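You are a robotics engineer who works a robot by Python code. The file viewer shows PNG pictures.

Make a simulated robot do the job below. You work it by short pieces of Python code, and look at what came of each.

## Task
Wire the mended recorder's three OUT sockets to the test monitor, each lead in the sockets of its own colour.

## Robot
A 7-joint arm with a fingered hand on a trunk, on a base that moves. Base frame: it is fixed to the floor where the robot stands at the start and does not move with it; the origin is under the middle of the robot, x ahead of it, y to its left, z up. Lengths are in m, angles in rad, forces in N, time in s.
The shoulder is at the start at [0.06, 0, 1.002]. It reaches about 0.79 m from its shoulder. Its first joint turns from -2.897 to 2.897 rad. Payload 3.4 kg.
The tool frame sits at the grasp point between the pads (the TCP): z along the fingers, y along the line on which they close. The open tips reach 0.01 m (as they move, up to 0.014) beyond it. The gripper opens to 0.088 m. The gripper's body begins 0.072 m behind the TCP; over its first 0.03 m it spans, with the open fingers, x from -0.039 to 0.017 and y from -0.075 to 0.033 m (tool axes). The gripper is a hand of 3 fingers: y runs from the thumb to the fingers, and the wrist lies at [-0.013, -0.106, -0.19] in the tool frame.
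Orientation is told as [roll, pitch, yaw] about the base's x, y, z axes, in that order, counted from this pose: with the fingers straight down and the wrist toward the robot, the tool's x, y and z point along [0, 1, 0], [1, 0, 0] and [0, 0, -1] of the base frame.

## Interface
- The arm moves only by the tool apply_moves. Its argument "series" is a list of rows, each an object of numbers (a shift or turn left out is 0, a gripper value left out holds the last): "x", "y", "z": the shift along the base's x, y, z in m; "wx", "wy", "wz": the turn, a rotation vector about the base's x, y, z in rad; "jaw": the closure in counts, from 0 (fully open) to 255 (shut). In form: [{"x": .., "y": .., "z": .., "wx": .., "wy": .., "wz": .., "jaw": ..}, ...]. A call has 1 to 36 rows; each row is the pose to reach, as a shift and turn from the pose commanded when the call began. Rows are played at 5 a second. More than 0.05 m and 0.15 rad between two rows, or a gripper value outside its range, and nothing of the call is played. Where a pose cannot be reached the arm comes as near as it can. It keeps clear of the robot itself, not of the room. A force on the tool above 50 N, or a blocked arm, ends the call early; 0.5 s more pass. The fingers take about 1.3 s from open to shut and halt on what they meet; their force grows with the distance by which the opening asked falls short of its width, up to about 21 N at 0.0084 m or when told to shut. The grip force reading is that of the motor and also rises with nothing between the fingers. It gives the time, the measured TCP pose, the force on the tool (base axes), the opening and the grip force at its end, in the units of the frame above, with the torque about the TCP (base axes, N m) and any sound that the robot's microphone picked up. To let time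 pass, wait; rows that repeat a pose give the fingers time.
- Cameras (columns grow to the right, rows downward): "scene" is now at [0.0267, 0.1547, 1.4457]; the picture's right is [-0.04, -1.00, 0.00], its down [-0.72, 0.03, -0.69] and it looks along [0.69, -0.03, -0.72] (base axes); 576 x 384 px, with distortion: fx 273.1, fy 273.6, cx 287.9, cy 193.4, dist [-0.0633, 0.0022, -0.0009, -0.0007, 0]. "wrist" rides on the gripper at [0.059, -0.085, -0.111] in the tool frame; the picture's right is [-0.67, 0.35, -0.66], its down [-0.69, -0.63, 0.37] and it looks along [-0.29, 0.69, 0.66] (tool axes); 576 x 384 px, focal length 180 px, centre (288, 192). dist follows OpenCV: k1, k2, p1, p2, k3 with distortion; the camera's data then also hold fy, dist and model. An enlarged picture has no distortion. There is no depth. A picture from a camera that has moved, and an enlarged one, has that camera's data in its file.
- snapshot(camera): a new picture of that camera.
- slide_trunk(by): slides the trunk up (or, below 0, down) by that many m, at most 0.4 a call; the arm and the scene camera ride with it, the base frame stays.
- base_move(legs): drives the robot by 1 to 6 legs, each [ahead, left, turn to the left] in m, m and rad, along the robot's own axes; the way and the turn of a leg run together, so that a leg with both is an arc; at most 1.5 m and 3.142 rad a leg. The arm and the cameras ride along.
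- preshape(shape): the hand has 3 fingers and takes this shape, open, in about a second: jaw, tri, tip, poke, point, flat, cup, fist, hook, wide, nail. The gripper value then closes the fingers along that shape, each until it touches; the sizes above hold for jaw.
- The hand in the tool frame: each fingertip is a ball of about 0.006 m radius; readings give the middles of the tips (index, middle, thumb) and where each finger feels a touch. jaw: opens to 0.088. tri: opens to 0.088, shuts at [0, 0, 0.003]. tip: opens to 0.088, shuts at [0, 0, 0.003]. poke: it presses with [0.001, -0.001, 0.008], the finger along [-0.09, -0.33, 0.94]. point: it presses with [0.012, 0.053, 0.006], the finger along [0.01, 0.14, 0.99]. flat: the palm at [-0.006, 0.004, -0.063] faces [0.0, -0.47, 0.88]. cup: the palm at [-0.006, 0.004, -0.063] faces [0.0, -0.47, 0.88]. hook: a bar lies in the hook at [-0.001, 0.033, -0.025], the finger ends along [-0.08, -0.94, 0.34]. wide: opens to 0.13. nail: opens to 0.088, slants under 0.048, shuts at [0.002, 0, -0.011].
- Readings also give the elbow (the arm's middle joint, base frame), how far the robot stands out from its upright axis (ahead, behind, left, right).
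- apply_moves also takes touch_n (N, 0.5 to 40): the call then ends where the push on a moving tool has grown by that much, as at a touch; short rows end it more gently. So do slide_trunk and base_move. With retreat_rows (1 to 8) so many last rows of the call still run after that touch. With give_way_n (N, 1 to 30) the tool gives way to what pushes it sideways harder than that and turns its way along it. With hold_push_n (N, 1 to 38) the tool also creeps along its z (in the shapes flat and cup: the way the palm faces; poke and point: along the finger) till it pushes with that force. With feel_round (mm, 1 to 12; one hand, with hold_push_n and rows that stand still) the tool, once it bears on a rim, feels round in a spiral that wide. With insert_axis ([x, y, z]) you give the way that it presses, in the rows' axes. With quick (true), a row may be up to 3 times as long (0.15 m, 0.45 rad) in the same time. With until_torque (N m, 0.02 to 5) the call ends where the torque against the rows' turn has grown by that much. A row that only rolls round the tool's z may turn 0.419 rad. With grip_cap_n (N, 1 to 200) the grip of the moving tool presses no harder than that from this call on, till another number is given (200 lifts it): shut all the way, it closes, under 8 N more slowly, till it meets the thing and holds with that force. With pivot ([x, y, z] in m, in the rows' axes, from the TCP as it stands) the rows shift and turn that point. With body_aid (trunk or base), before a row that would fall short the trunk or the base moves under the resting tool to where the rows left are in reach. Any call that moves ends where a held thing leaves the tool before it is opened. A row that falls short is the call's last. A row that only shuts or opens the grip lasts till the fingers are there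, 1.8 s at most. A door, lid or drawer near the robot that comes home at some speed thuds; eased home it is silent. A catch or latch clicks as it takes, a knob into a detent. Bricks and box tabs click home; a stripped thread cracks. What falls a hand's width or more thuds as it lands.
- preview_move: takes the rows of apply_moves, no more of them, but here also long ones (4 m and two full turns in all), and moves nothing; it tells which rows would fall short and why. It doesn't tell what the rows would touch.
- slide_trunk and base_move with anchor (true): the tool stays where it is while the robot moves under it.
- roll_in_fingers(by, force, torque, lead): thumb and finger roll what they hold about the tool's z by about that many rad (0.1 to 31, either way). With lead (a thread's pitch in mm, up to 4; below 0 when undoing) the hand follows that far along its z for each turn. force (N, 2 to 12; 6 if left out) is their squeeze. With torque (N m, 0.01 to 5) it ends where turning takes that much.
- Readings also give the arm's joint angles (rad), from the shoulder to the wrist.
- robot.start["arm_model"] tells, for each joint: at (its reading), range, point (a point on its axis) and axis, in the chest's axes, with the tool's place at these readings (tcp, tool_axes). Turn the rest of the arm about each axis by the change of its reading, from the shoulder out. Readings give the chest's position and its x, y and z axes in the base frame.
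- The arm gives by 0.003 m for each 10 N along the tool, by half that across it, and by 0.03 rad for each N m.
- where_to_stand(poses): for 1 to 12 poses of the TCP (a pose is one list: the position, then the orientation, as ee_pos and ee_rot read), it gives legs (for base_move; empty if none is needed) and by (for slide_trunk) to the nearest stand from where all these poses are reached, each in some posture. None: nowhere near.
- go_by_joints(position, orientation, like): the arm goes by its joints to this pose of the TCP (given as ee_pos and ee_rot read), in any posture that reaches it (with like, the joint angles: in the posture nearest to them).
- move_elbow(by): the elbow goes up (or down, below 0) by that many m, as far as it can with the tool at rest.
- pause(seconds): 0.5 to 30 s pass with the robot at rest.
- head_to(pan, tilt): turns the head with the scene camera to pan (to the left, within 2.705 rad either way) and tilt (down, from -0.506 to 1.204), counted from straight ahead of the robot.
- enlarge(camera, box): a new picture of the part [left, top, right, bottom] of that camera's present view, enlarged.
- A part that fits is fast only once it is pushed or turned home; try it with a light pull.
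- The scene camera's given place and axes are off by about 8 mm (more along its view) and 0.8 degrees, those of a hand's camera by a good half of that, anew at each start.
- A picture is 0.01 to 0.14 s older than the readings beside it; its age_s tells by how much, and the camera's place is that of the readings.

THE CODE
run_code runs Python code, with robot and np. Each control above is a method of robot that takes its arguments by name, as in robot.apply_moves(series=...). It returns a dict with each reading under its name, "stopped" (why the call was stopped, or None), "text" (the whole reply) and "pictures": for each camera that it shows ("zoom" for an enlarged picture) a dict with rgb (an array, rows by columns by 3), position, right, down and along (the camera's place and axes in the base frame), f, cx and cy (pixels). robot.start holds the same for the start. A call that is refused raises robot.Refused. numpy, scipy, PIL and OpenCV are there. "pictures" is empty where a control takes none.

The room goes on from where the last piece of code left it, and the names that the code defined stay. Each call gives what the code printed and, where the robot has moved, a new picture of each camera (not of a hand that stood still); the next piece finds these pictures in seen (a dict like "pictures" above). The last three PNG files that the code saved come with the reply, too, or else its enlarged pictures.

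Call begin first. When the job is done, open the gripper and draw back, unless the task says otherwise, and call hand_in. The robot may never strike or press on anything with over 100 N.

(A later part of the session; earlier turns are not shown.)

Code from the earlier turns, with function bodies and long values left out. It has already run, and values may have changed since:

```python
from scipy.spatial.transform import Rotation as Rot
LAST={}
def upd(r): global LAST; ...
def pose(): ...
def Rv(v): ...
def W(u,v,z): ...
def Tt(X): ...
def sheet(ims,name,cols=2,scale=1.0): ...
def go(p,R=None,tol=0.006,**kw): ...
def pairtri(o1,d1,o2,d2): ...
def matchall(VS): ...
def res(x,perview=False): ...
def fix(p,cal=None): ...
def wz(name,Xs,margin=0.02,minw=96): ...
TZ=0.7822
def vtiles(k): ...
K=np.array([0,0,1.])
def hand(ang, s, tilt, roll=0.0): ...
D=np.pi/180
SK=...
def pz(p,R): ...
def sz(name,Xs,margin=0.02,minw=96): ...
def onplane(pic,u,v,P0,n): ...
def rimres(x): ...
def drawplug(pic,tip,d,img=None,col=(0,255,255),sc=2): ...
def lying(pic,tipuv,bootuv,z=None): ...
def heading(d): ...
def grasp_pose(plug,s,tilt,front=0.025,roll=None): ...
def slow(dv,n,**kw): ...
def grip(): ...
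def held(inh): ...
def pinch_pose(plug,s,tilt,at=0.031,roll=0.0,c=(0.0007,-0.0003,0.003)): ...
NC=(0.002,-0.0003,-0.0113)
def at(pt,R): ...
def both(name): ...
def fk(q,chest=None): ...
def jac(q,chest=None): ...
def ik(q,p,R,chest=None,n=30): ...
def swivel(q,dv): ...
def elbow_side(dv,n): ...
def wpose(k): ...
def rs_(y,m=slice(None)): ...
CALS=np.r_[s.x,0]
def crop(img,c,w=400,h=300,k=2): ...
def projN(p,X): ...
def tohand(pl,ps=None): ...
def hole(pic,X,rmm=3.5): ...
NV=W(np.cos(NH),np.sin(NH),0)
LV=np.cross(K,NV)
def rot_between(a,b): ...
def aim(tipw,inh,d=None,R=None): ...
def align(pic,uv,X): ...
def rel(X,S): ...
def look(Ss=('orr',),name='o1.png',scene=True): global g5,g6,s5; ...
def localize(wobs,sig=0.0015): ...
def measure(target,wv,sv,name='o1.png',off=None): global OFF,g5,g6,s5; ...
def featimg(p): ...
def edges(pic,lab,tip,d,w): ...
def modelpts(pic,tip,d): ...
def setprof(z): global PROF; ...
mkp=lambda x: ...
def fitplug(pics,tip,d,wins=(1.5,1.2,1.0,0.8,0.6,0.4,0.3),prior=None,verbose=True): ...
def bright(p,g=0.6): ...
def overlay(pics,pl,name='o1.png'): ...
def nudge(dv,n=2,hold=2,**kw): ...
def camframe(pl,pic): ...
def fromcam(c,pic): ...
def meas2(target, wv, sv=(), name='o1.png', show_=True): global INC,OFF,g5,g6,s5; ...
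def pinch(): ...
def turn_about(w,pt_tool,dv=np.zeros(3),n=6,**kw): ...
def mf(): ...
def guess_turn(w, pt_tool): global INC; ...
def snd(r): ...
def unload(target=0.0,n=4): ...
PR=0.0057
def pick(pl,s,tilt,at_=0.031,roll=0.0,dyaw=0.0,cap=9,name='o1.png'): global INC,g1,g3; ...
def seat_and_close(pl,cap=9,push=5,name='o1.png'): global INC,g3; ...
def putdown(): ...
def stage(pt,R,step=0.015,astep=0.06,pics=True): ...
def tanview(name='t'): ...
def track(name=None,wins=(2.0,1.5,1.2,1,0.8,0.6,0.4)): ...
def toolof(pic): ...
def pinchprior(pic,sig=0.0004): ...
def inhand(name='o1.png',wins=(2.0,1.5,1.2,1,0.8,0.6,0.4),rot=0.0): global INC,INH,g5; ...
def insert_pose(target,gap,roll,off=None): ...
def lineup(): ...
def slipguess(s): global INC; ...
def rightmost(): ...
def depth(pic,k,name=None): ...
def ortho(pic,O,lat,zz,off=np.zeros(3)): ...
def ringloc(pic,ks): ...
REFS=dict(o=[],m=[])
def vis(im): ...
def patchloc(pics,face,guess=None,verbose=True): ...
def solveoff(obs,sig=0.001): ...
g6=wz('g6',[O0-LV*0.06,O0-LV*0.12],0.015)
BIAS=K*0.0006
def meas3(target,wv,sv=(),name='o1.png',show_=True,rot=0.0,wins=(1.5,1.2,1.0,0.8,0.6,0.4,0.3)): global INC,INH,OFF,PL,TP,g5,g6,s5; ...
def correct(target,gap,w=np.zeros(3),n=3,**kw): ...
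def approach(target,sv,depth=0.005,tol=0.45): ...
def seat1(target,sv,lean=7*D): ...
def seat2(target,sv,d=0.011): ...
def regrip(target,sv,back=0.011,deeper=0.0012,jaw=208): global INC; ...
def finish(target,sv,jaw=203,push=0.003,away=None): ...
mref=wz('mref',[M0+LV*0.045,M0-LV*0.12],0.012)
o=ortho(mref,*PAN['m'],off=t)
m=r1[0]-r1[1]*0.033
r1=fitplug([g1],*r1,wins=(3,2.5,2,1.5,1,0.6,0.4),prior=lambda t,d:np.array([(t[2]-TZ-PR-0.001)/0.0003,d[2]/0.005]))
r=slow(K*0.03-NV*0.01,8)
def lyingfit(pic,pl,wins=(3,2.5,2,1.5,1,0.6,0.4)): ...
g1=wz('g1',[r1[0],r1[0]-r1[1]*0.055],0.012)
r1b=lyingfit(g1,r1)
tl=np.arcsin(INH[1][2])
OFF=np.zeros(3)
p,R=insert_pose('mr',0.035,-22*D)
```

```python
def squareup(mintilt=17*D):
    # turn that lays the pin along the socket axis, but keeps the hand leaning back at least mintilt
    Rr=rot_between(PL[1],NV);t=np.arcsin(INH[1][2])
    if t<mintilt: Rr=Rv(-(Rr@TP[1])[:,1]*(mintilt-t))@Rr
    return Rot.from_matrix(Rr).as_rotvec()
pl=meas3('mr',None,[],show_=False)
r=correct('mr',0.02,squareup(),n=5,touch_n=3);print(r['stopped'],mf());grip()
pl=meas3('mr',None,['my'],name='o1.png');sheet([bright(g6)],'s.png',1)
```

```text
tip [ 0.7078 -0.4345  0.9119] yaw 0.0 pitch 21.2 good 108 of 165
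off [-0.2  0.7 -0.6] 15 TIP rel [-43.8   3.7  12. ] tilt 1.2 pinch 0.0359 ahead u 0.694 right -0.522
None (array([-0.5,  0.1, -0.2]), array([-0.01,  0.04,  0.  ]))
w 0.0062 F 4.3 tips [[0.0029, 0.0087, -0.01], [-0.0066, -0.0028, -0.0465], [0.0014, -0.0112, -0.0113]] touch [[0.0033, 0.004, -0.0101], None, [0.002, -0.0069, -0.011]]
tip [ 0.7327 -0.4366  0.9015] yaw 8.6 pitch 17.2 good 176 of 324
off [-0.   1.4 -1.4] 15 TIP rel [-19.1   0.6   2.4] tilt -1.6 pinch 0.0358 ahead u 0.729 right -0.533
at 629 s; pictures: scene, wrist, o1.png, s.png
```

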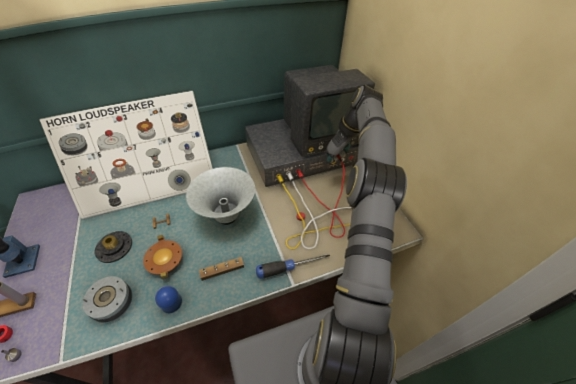

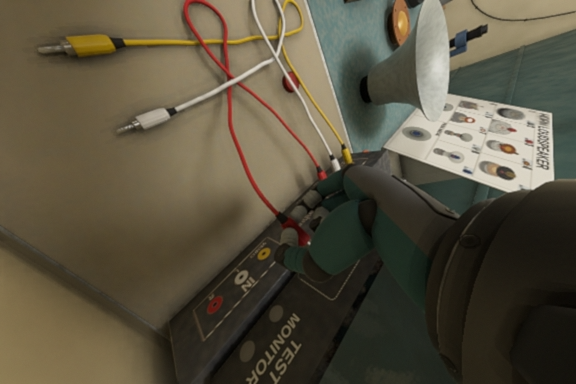

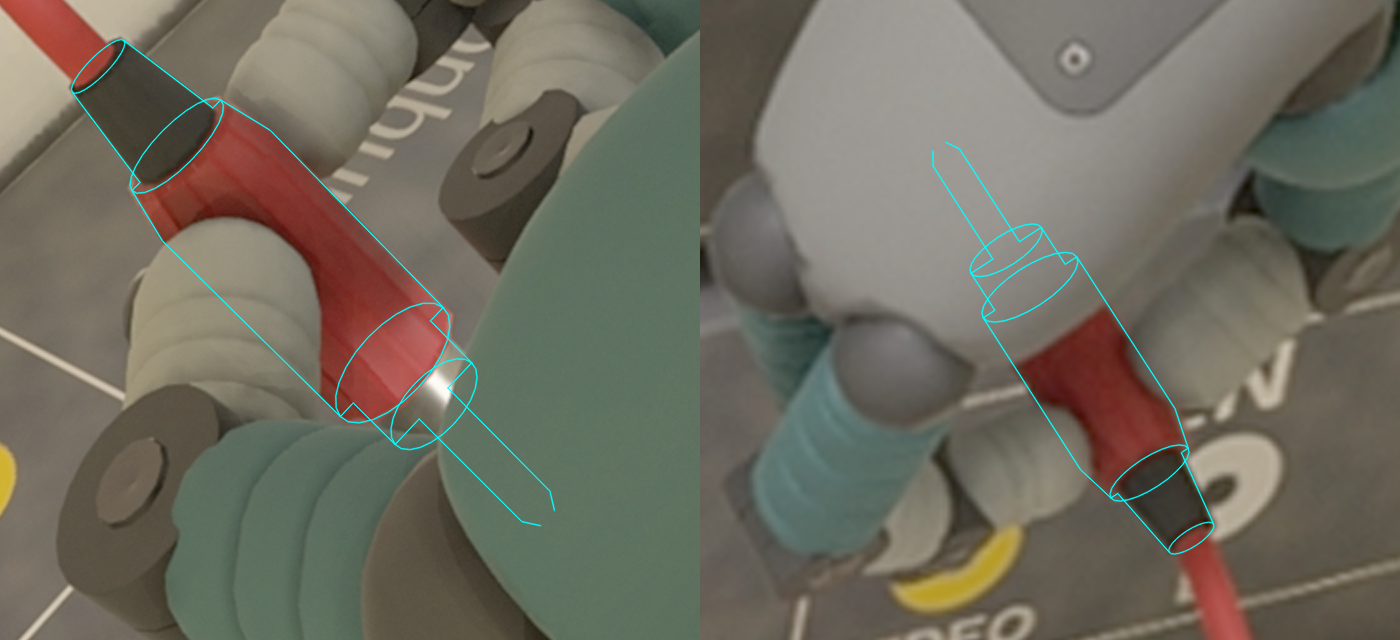

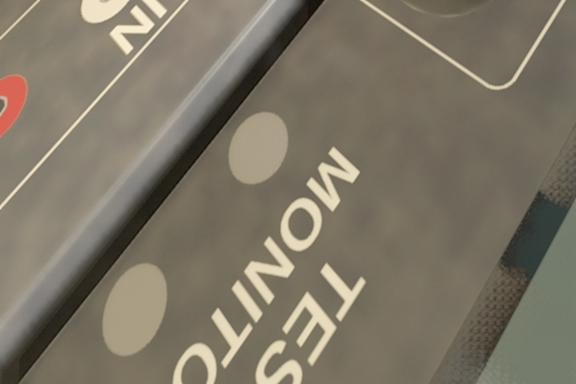

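```python
def hookbias(): 
    e=PL[1]-NV*(PL[1]@NV);return K*0.0004+e*0.0016
def hook_align(target,sv,tol=0.5,gap=0.0025):
    global BIAS
    for k in range(5):
        BIAS=hookbias()
        r=correct(target,gap,touch_n=3)
        if r['stopped']: print(r['stopped'],mf())
        meas3(target,None,sv,name='o1.png')
        e=rel(PL[0],SK[target]+OFF+hookbias())
        if np.hypot(e[1],e[2])<tol: break
    print('error',e)
BIAS=hookbias()
r=correct('mr',0.008,-TP[1][:,1]*2*D,touch_n=3);print(r['stopped'],mf())
pl=meas3('mr',None,['my'],show_=False)
hook_align('mr',['my']);print(LAST['joint angles'])
```

```text
None (array([ 0.4,  0. , -0.5]), array([-0.  ,  0.02, -0.01]))
tip [ 0.7422 -0.4383  0.9   ] yaw 10.0 pitch 20.3 good 171 of 324
off [-0.2 -0.1 -1.1] 13 TIP rel [-9.4  0.2  0.6] tilt -3.1 pinch 0.0357 ahead u 0.736 right -0.536
tip [ 0.749  -0.4372  0.9011] yaw 9.9 pitch 21.3 good 175 of 324
off [-0.1  0.5 -2.1] 11 TIP rel [-2.7  0.6  2.6] tilt -4.1 pinch 0.0357 ahead u 0.742 right -0.535
tip [ 0.7486 -0.4371  0.9006] yaw 10.2 pitch 21.6 good 170 of 324
off [-0.4  0.4 -0.7] 13 TIP rel [-2.8  0.7  0.8] tilt -4.4 pinch 0.0358 ahead u 0.742 right -0.535
tip [ 0.7489 -0.4379  0.9005] yaw 11.0 pitch 21.6 good 166 of 324
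off [ 0.1 -0.1 -1.4] 12 TIP rel [-3.   0.4  1.4] tilt -4.7 pinch 0.036 ahead u 0.742 right -0.536
error [-3.   0.2  0.4]
[0.574, 1.183, 0.185, 0.436, 0.19, 1.471, -2.325]
at 639 s; pictures: scene, wrist, o1.png
```

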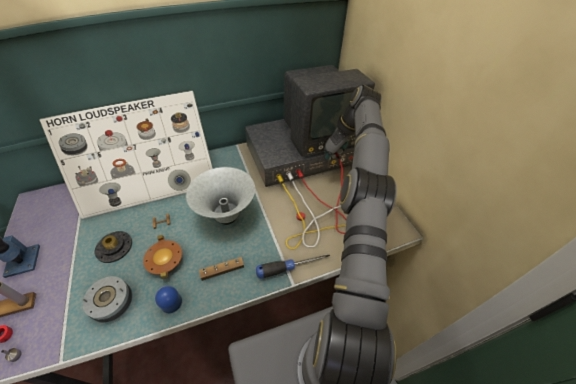

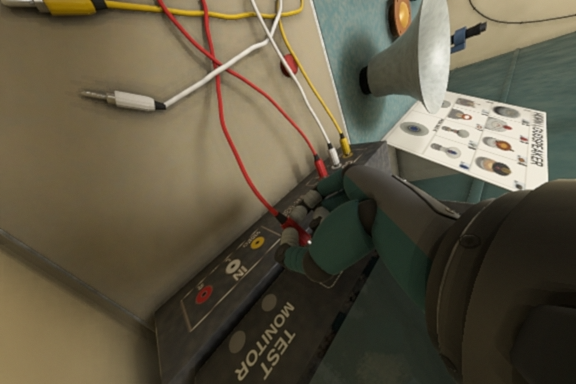

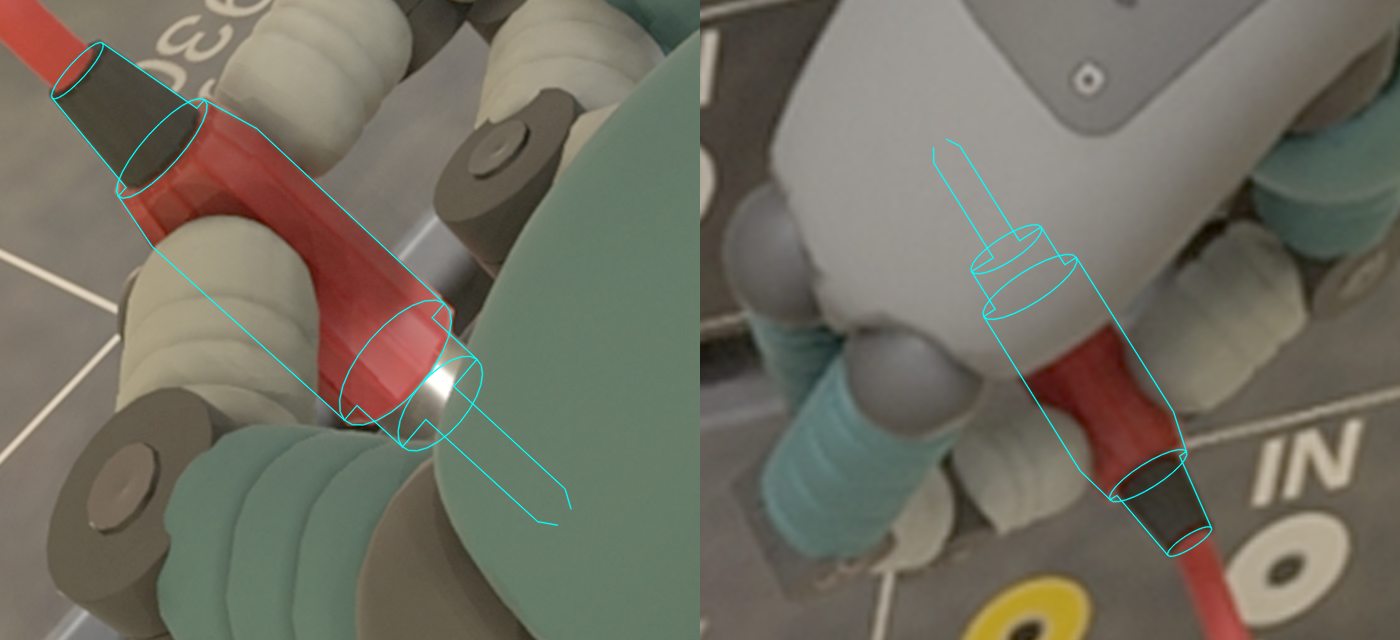

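```python
import inspect
meas3('mr',None,['my'],name='o1.png')
```

```text
tip [ 0.7489 -0.4379  0.9005] yaw 11.0 pitch 21.6 good 163 of 324
off [ 0.2 -0.1 -1.5] 12 TIP rel [-3.1  0.5  1.4] tilt -4.7 pinch 0.036 ahead u 0.742 right -0.536
at 639 s; pictures: o1.png
```

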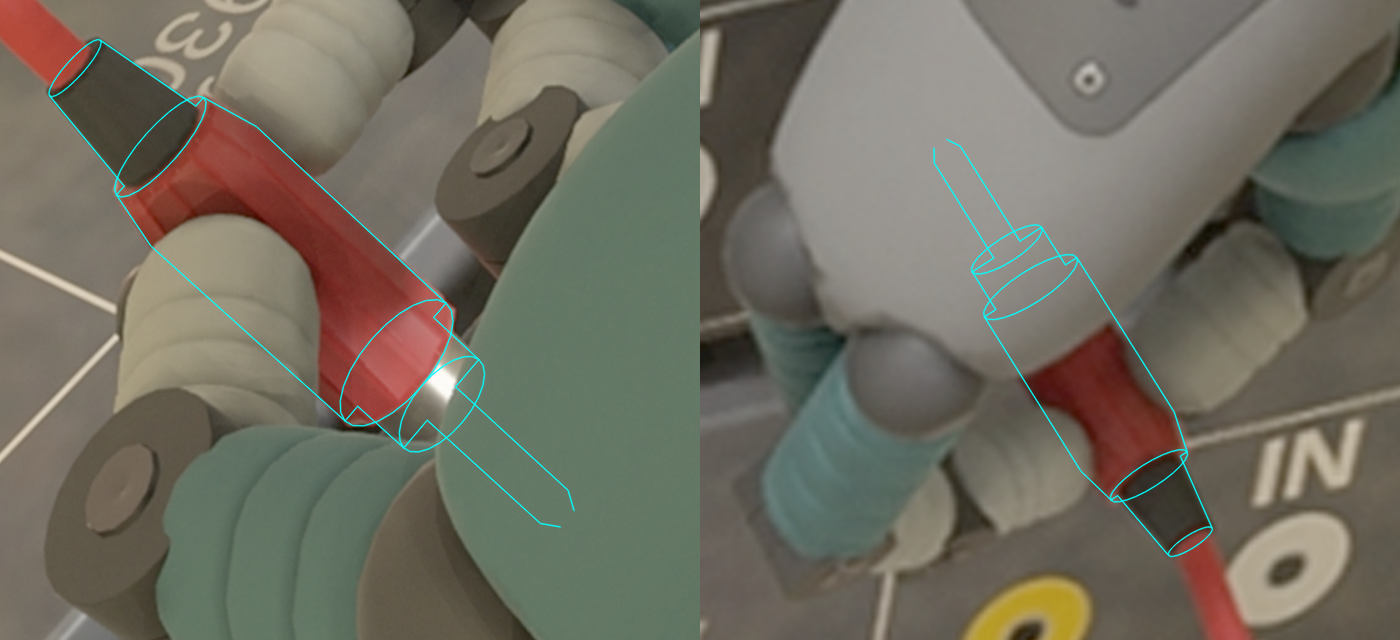

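```python
r=upd(robot.pause(seconds=0.6));print(mf());grip()
p0=pose()[0]
dv=NV*0.0045-K*0.0003
r=slow(dv,12,touch_n=2.0);print(r['stopped'],Tt(r['force']),rel(pose()[0],p0))
if not r['stopped']:
    d=(PL[1]+NV)/np.linalg.norm(PL[1]+NV)
    r=slow(d*0.002,8,touch_n=2.0);print(r['stopped'],Tt(r['force']),rel(pose()[0],p0))
r=upd(robot.pause(seconds=0.8));print(mf());grip()
meas3('mr',None,['my'],name='o1.png')
```

```text
(array([ 0.2, -0.2, -0.2]), array([-0.02,  0.01,  0.02]))
w 0.0062 F 3.9 tips [[0.0029, 0.0087, -0.01], [-0.0066, -0.0028, -0.0465], [0.0021, -0.0108, -0.0124]] touch [[0.0034, 0.0038, -0.0097], None, [0.0022, -0.0073, -0.011]]
None [-0.6321  0.0217 -0.7   ] [ 2.6 -0.3  0.6]
None [-1.7413 -0.9529 -0.3   ] [ 4.5  2.1 -0.9]
(array([-1.1, -0.3, -0.4]), array([ 0.02,  0.02, -0.02]))
w 0.0063 F 4.1 tips [[0.0029, 0.0087, -0.01], [-0.0066, -0.0028, -0.0465], [0.0021, -0.0108, -0.0124]] touch [[0.001, 0.0043, -0.0072], None, [0.0, -0.006, -0.0088]]
tip [ 0.7546 -0.4386  0.9014] yaw 9.5 pitch 26.7 good 173 of 324
off [ 0.9 -0.7 -0.6] 12 TIP rel [1.9 0.3 1.4] tilt -8.4 pinch 0.0346 ahead u 0.747 right -0.534
at 646 s; pictures: scene, wrist, o1.png
```

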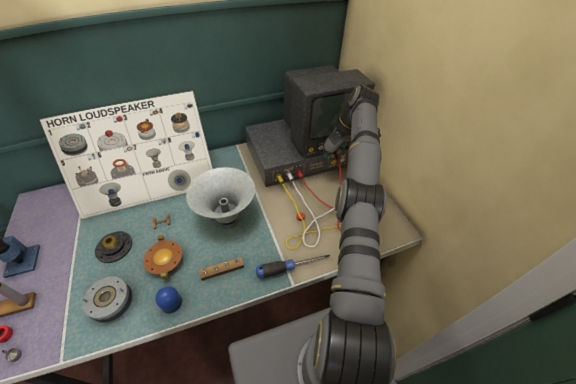

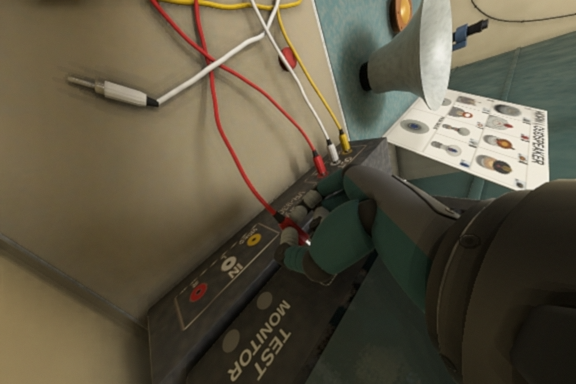

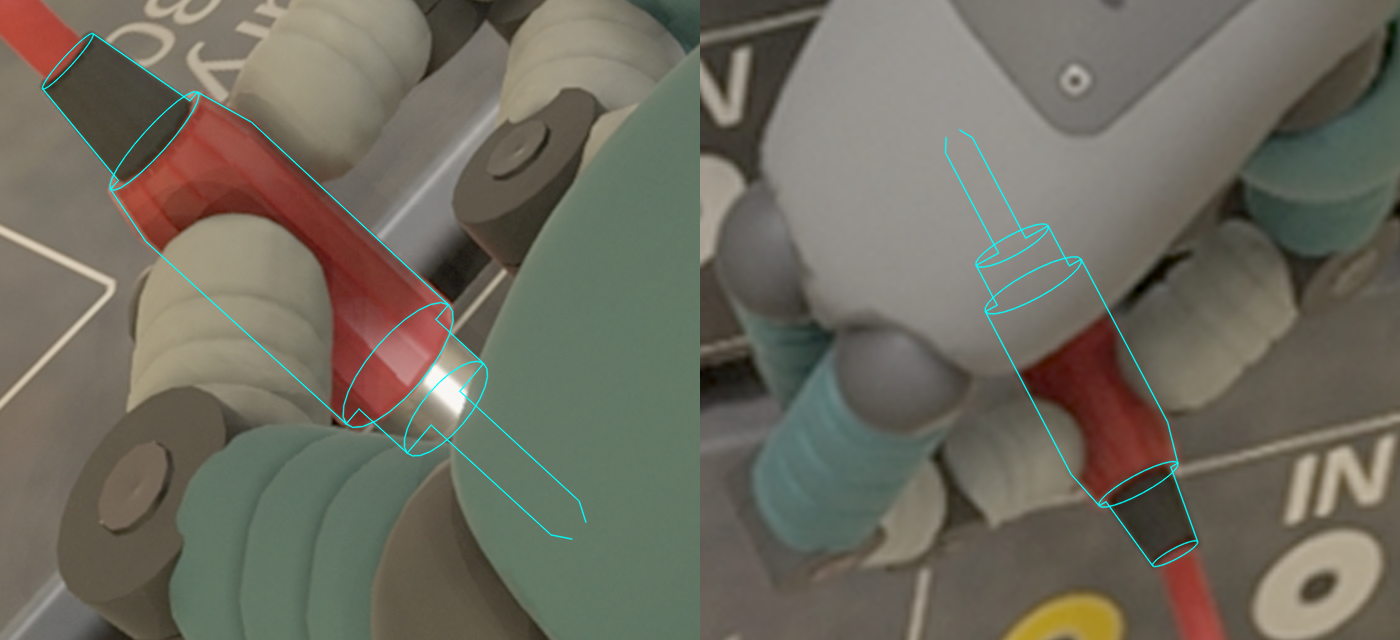

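```python
e=lineup();print(rel(e,0*e))
p0=pose()[0]
r=slow(e*0.33,10,touch_n=3.0);print(r['stopped'],Tt(r['force']),rel(pose()[0],p0))
r=upd(robot.pause(seconds=0.8));print(mf());grip()
meas3('mr',None,['my'],name='o1.png',rot=6*D)
```

```text
[ 0.   4.5 15.3]
None [-1.543  -0.7065  0.3   ] [-0.3  0.8  3.8]
(array([-0.5, -0.3, -0.2]), array([ 0.02, -0.01, -0.01]))
w 0.0054 F 3.9 tips [[0.0029, 0.0087, -0.01], [-0.0072, -0.0027, -0.0465], [0.0025, -0.0108, -0.0112]] touch [[0.0031, 0.0038, -0.0079], None, [-0.0004, -0.0067, -0.0071]]
tip [ 0.7519 -0.438   0.9007] yaw 9.6 pitch 21.5 good 186 of 324
off [-0.1 -1.  -2.2] 12 TIP rel [0.2 1.3 2.4] tilt -3.7 pinch 0.034 ahead u 0.746 right -0.532
at 650 s; pictures: scene, wrist, o1.png
```

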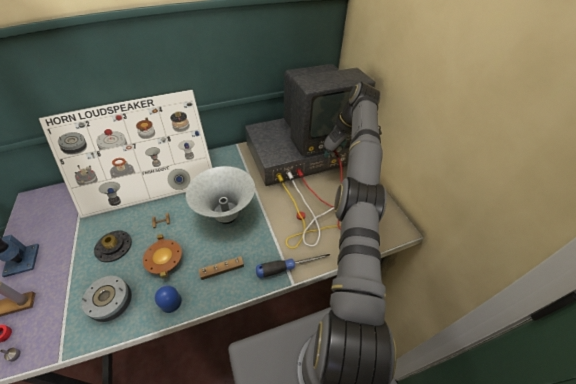

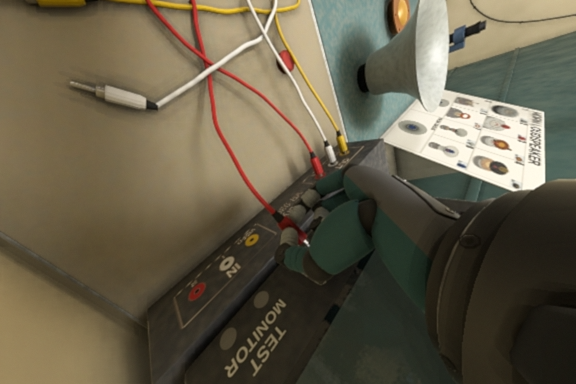

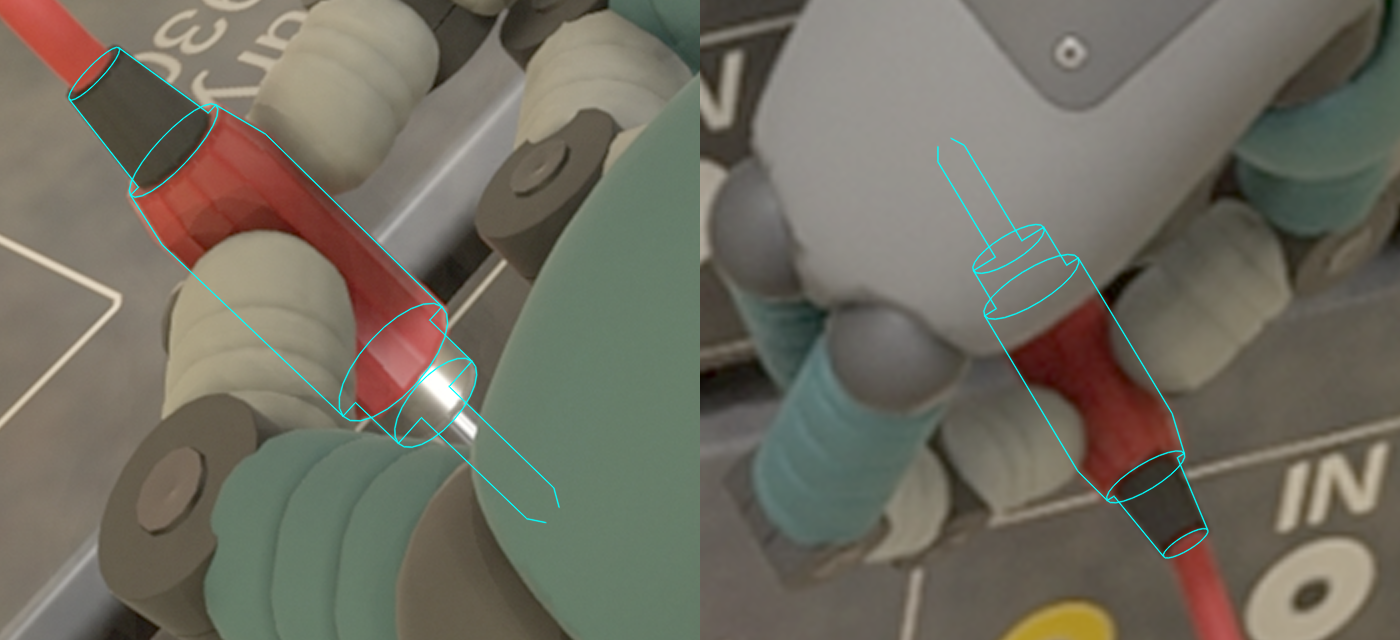

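```python
e=lineup();print(rel(e,0*e))
p0=pose()[0]
r=slow(e*0.4+NV*0.001,10,touch_n=3.0);print(r['stopped'],Tt(r['force']),rel(pose()[0],p0))
r=upd(robot.pause(seconds=0.8));print(mf());grip()
meas3('mr',None,['my'],name='o1.png',rot=6*D)
```

```text
[ 0.   4.7 12.5]
None [ 0.0372 -0.7607 -0.1   ] [-0.5  3.9  4. ]
(array([-0.7, -0.2, -0.8]), array([-0.05, -0.  , -0.01]))
w 0.0055 F 3.7 tips [[0.0029, 0.0087, -0.01], [-0.0072, -0.0027, -0.0465], [0.0026, -0.0121, -0.0117]] touch [[0.0014, 0.0043, -0.008], None, [0.0001, -0.0071, -0.0059]]
tip [ 0.7539 -0.4368  0.9004] yaw 3.3 pitch 12.0 good 187 of 324
off [ 0.2  0.9 -1. ] 13 TIP rel [2.  0.4 0.9] tilt 7.5 pinch 0.0336 ahead u 0.746 right -0.53
at 653 s; pictures: scene, wrist, o1.png
```

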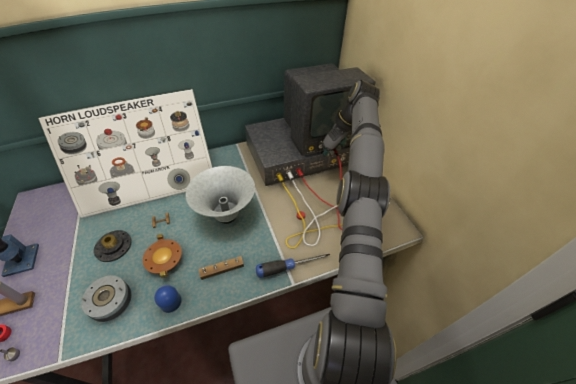

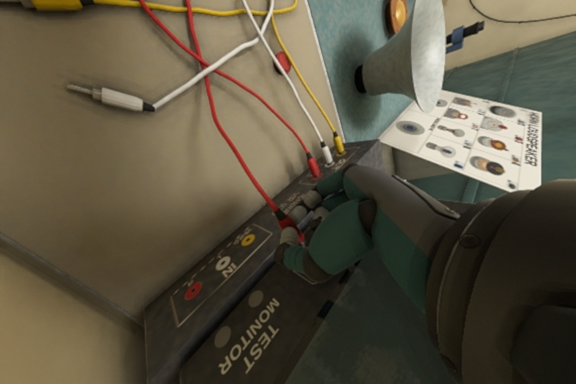

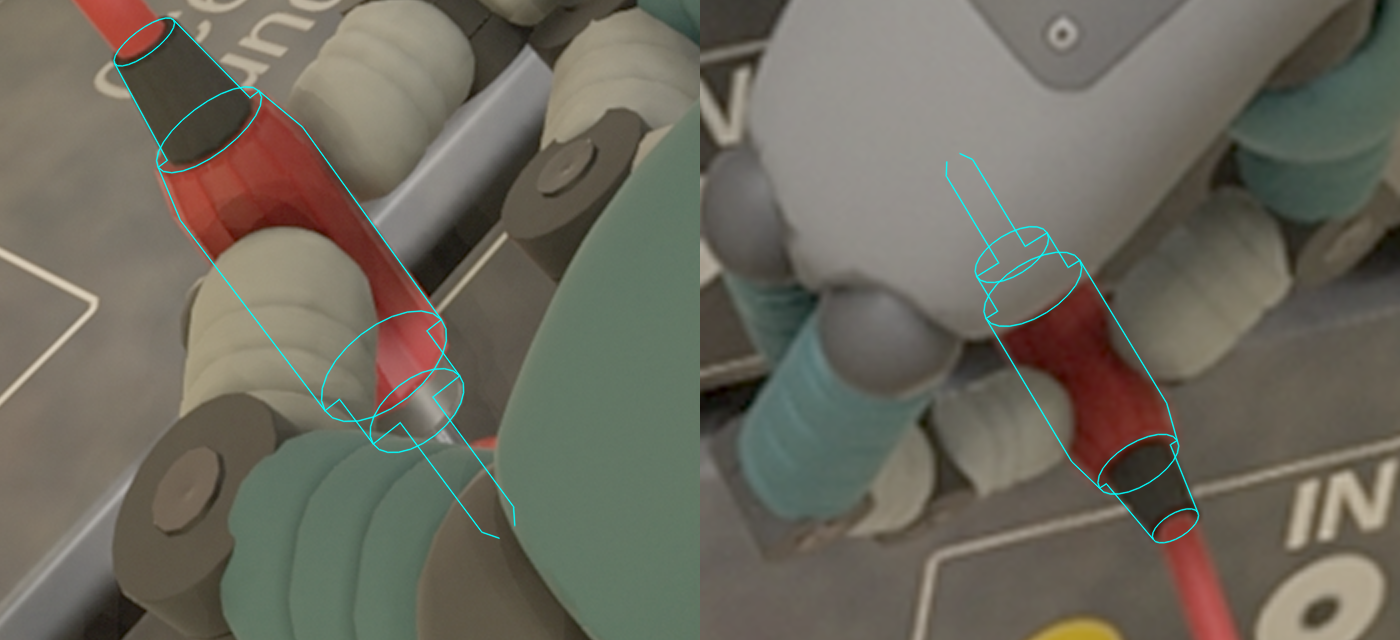

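```python
e=lineup();print(rel(e,0*e))
p0=pose()[0]
r=slow(e*0.6+NV*0.0028,12,touch_n=3.0);print(r['stopped'],Tt(r['force']),rel(pose()[0],p0))
r=upd(robot.pause(seconds=0.8));print(mf());grip()
meas3('mr',None,['my'],name='o1.png',rot=6*D)
```

```text
[0.  1.3 7. ]
None [-0.7126 -0.4818 -1.1   ] [1.2 0.6 4.8]
(array([-1. , -0.1, -0.6]), array([ 0.05,  0.02, -0.04]))
w 0.0057 F 4.0 tips [[0.0029, 0.0087, -0.01], [-0.0072, -0.0027, -0.0465], [0.0031, -0.0125, -0.0118]] touch [[0.0028, 0.0045, -0.0086], None, [-0.0008, -0.0065, -0.0059]]
tip [ 0.7539 -0.438   0.9001] yaw 1.6 pitch 5.8 good 179 of 324
off [-0.1 -0.1 -1.8] 12 TIP rel [2.3 0.2 1.4] tilt 13.9 pinch 0.0338 ahead u 0.746 right -0.528
at 657 s; pictures: scene, wrist, o1.png
```

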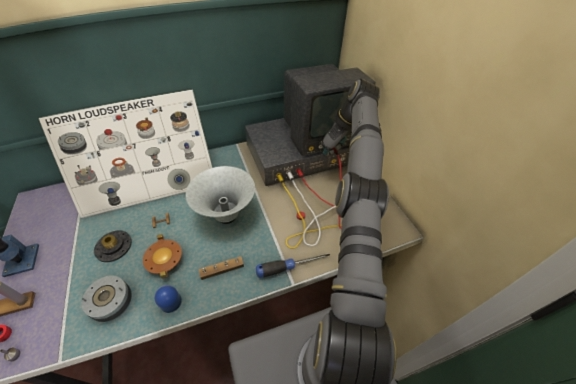

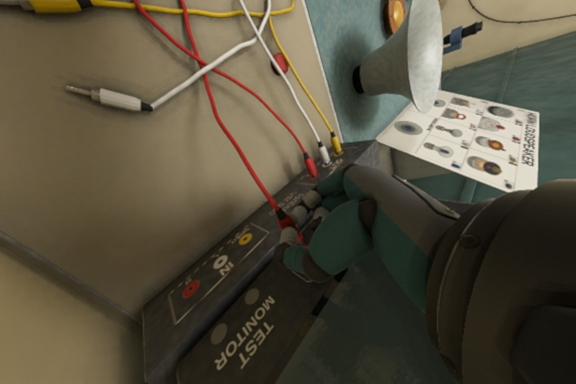

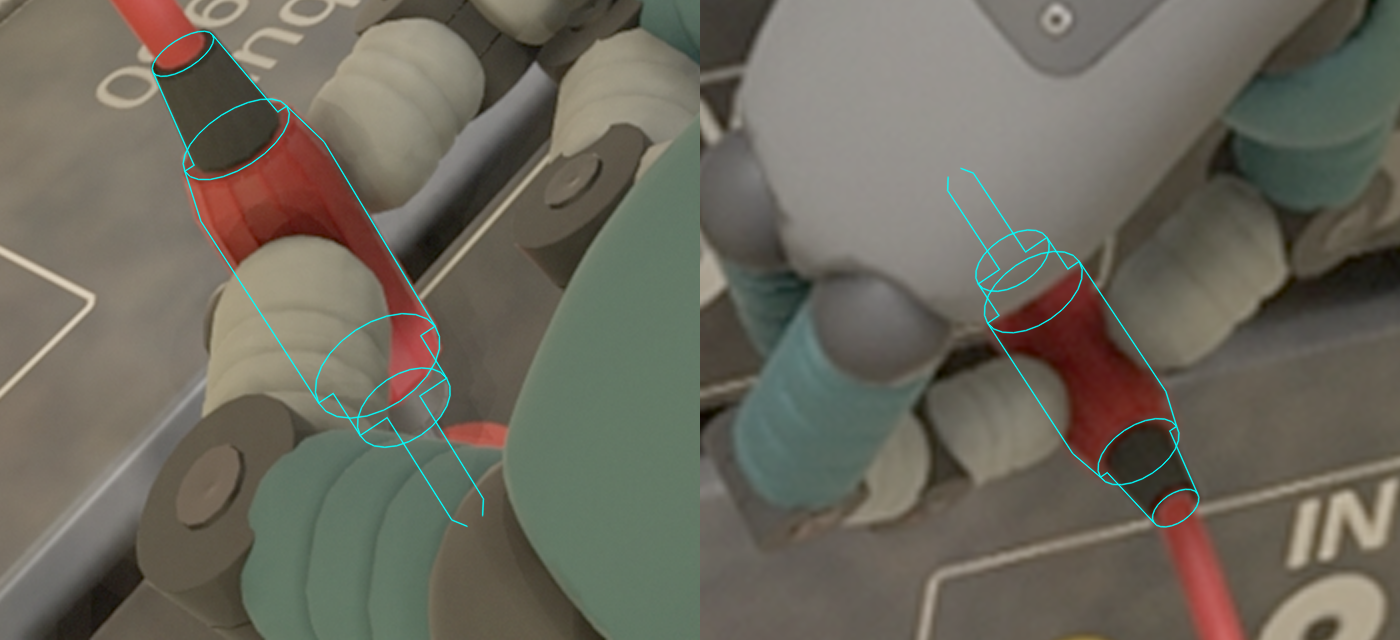

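```python
e=lineup();print(rel(e,0*e))
p0=pose()[0]
r=turn_about(-pose()[1][:,1]*3*D,pinch(),dv=e*0.5+NV*0.004,n=12,touch_n=4);print(r['stopped'],Tt(r['force']),rel(pose()[0],p0))
r=upd(robot.pause(seconds=0.8));print(mf());grip()
meas3('mr',None,['my'],name='o1.png',rot=5*D);print(LAST['joint angles'])
```

```text
[0.  0.3 3.4]
stopped in row 10: the held thing left the tool; the commanded pose is now the measured one [0.0697 0.1875 0.8   ] [ 3.2 -0.2  1.7]
(array([-0.2,  0.4,  0.4]), array([0.01, 0.02, 0.01]))
w 0.0001 F 8.8 tips [[0.0036, 0.0018, -0.0107], [-0.0064, -0.0018, -0.0494], [0.0023, -0.0058, -0.0122]] touch None
tip [ 0.7596 -0.4372  0.8979] yaw 1.0 pitch 1.6 good 80 of 324
off [-0.   0.2 -1.5] 12 TIP rel [ 7.8  0.7 -1.1] tilt 19.7 pinch 0.0358 ahead u 0.746 right -0.529
[0.543, 1.169, 0.108, 0.408, 0.279, 1.48, -2.342]
at 660 s; pictures: scene, wrist, o1.png
```

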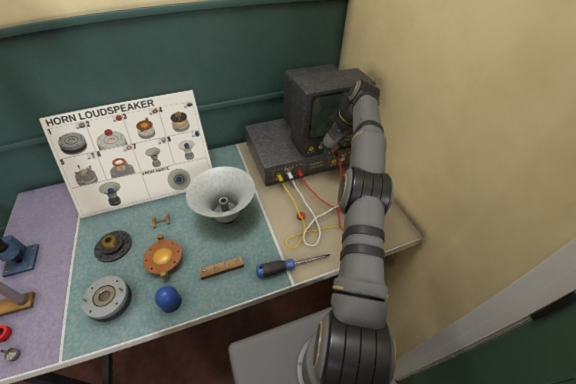

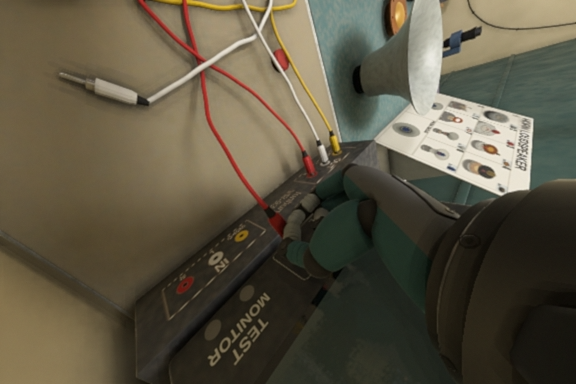

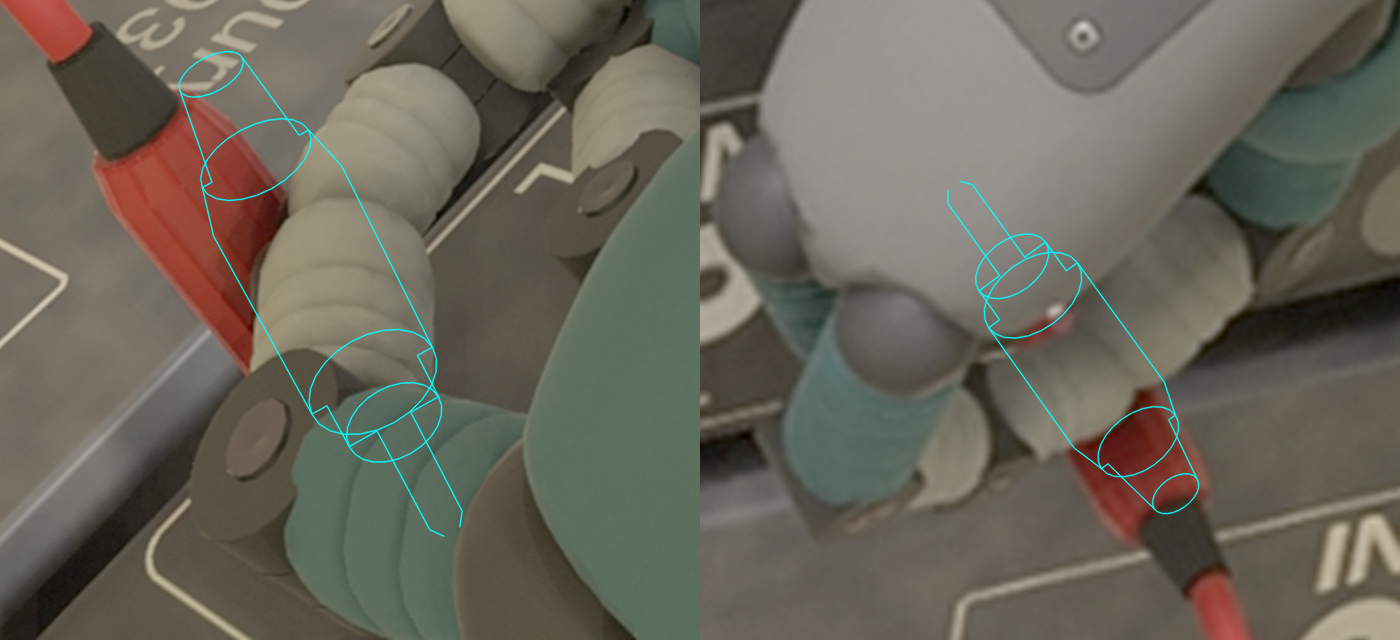

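```python
S=SK['mr']+OFF
d0=NV*np.cos(20*D)+K*np.sin(20*D)
pl=(S+NV*0.003,d0)
g5=wz('g5',[S,pl[0]-pl[1]*0.06],0.014)
s5=fix(sz('s5',[pl[0],pl[0]-pl[1]*0.06,SK['my']],0.012),CALS)
Y,c,uv=hole(s5,SK['my']+K*0.002);print(c)
s5=align(s5,uv,SK['my']+OFF)
pl=fitplug([g5,s5],*pl,wins=(5,4,3,2.5,2,1.5,1,0.6,0.4))
overlay([g5,s5],pl,'o1.png');print(rel(pl[0],S))
p,R=pose();print('pinch',rel(p+R@pinch(),S))
```

```text
0.94
tip [ 0.7551 -0.4347  0.8917] yaw 8.6 pitch 5.9 good 188 of 323
[ 3.4  3.2 -7.3]
pinch [-28.2   0.6   4.8]
at 660 s; pictures: o1.png
```

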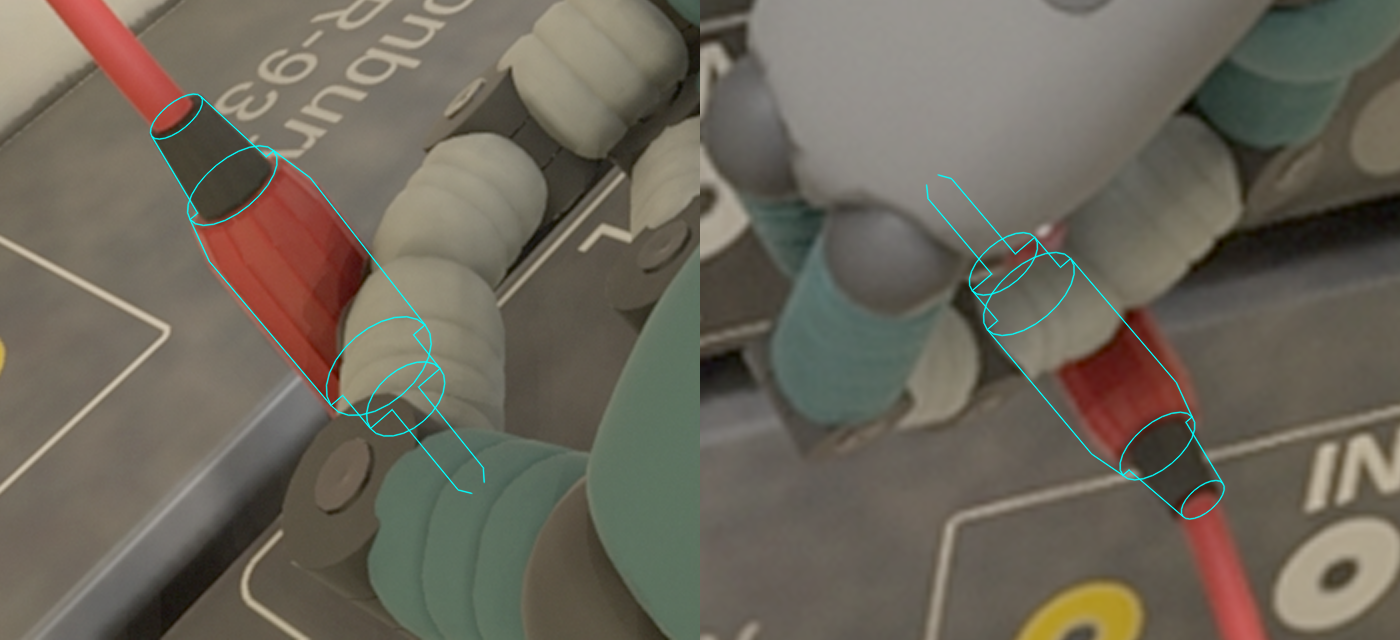

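```python
def throughprior(S,sig=0.0004,depth=None,sd=0.002):
    def pr(t,d):
        e=(S-t);e=e-d*(e@d)
        out=list(e/sig)
        if depth is not None: out.append(((t-S)@d-depth)/sd)
        return np.repeat(out,10)
    return pr
boot=pl[0]-pl[1]*0.0527;print(rel(boot,S))
d0=(S-boot)/np.linalg.norm(S-boot);pl2=(boot+d0*0.0527,d0)
pl2=fitplug([g5,s5],*pl2,wins=(2,1.5,1,0.6,0.4),prior=throughprior(S))
overlay([g5,s5],pl2,'o1.png');print(rel(pl2[0],S),(pl2[0]-S)@pl2[1])
```

```text
[-48.5  -3.8 -12.7]
tip [ 0.7544 -0.4374  0.8998] yaw 5.4 pitch 16.0 good 216 of 353
[2.6 0.5 0.8] 0.002764573269687509
at 660 s; pictures: o1.png
```

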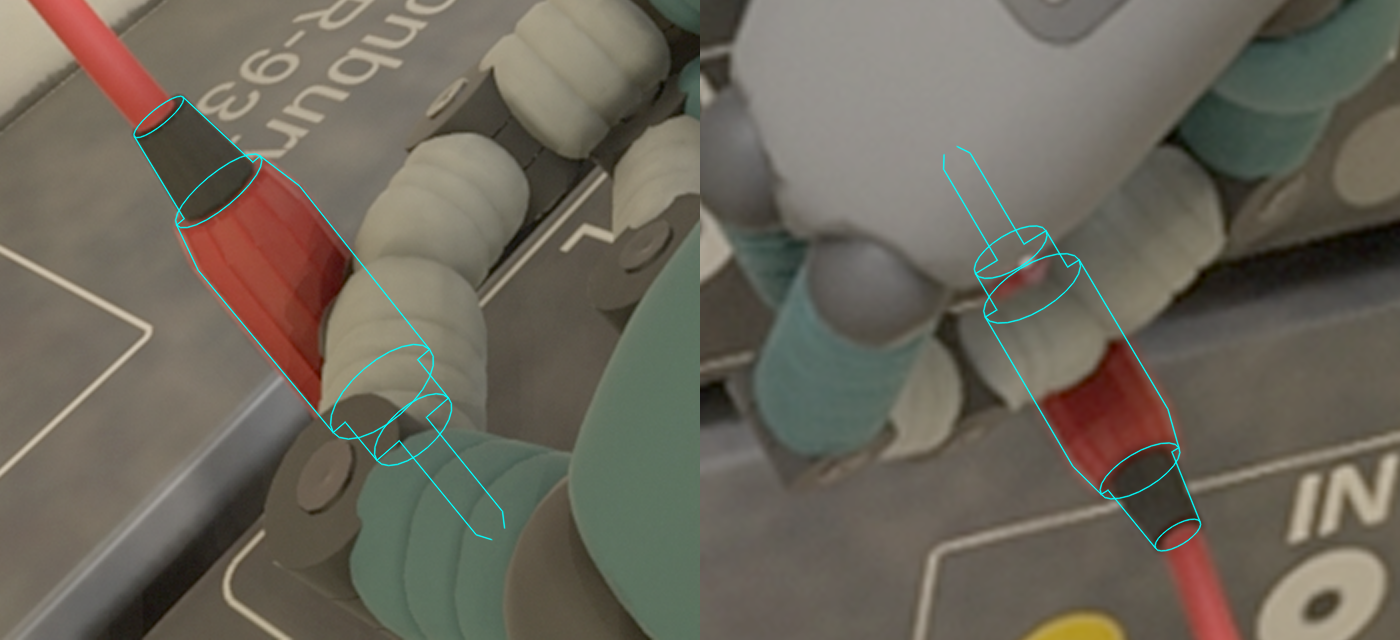

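```python
CT=np.array([0.003,-0.001,-0.0115])
p,R=toolof(g5);pa,Ra=pose()
tgt=pl2[0]-pl2[1]*0.038
dv=tgt-(p+R@CT);print(rel(dv,0*dv),R.T@dv,R.T@pl2[1])
z=R[:,2]
rows=[dict(x=float(-z[0]*0.002),y=float(-z[1]*0.002),z=float(-z[2]*0.002),jaw=j) for j in (255,225,200,195)]
r=upd(robot.apply_moves(series=rows));print(r['stopped']);grip()
w=-R[:,1]*3*D
Rg=Rv(w)@Ra;pg=pa+Ra@CT+dv-Rg@CT
# first line up above the plug, then come down along the fingers
go(pg-Rg[:,2]*0.011,Rg,step=0.005,touch_n=2.5)
go(pg,Rg,step=0.004,touch_n=2.0,hold=2)
print(Rg.T@(pose()[0]-pg));grip()
g7=wz('g7',[pl2[0],pl2[0]-pl2[1]*0.055],0.012)
pl3=fitplug([g7],*pl2,wins=(2,1.5,1,0.6,0.4),prior=throughprior(S,depth=0.0028))
overlay([g7],pl3,'o1.png');q=tohand(pl3,toolof(g7));e=CT-q[0];print('pinch at',-e@q[1],'off axis',e-q[1]*(e@q[1]),q[1])
```

```text
[ -5.5  -4.5 -12.7] [0.01   0.0011 0.0105] [-0.9919 -0.0958  0.083 ]
None
w 0.0198 F 0.0 tips [[0.0016, 0.0158, -0.0091], [-0.0063, -0.0034, -0.0393], [0.0019, -0.0168, -0.0108]] touch None
[-0.     -0.0002 -0.0006]
w 0.0196 F 0.1 tips [[0.0016, 0.0158, -0.0091], [-0.0063, -0.0034, -0.0393], [0.0019, -0.0168, -0.0108]] touch None
tip [ 0.7544 -0.4383  0.9001] yaw -0.1 pitch 21.4 good 138 of 204
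pinch at 0.03946434437134204 off axis [ 0.0007 -0.0042 -0.0027] [-0.9735 -0.2138  0.0806]
at 664 s; pictures: scene, wrist, o1.png
```

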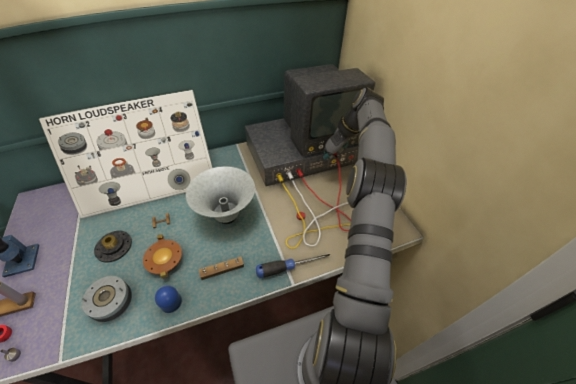

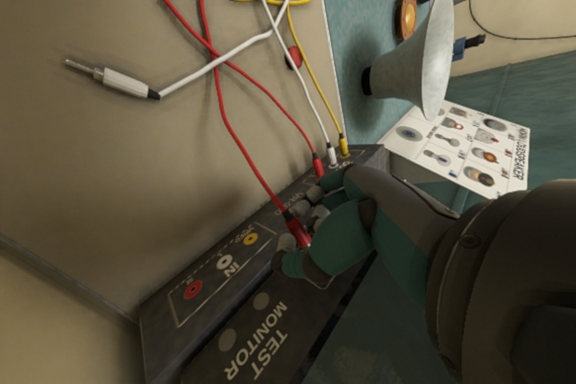

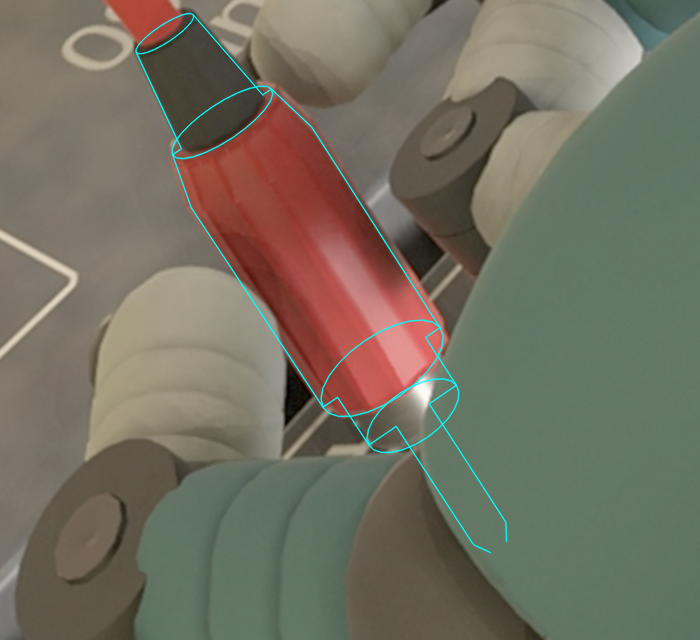

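```python
def meashang(target,sv,pl,depth=None,name='o1.png',wins=(2,1.5,1,0.6,0.4)):
    global OFF,g7,s7
    g6=wz('g6',[SK[target]-LV*0.025,SK[target]-LV*0.075],0.014)
    obs=patchloc([g6],'m',OFF)
    if len(obs)>=4: OFF,e=solveoff(obs)
    S=SK[target]+OFF
    g7=wz('g7',[pl[0],pl[0]-pl[1]*0.055],0.012);pics=[g7]
    if sv:
        s7=fix(sz('s7',[pl[0],pl[0]-pl[1]*0.06]+[SK[k] for k in sv],0.012),CALS)
        hs=[(hole(s7,SK[k]+K*0.002),k) for k in sv];(Y,c,uv),k=max(hs,key=lambda h:h[0][1]);print('c',c)
        if c>0.72: s7=align(s7,uv,SK[k]+OFF);pics.append(s7)
    pl=fitplug(pics,*pl,wins=wins,prior=throughprior(S,depth=depth))
    overlay(pics,pl,name);q=tohand(pl,toolof(g7));e=CT-q[0];print('off',rel(OFF,0*OFF),'tip',rel(pl[0],S),'pinch at',round(-e@q[1],4),'CT off axis',e-q[1]*(e@q[1]),q[1])
    return pl
pl3=meashang('mr',['my'],pl2)
```

```text
c 0.94
tip [ 0.7535 -0.4383  0.8997] yaw 1.2 pitch 18.7 good 187 of 353
off [ 0.  -0.1 -1.5] tip [ 1.7 -0.1  0.7] pinch at 0.0387 CT off axis [ 0.0004 -0.0029 -0.0012] [-0.9769 -0.1779  0.1186]
at 664 s; pictures: o1.png
```

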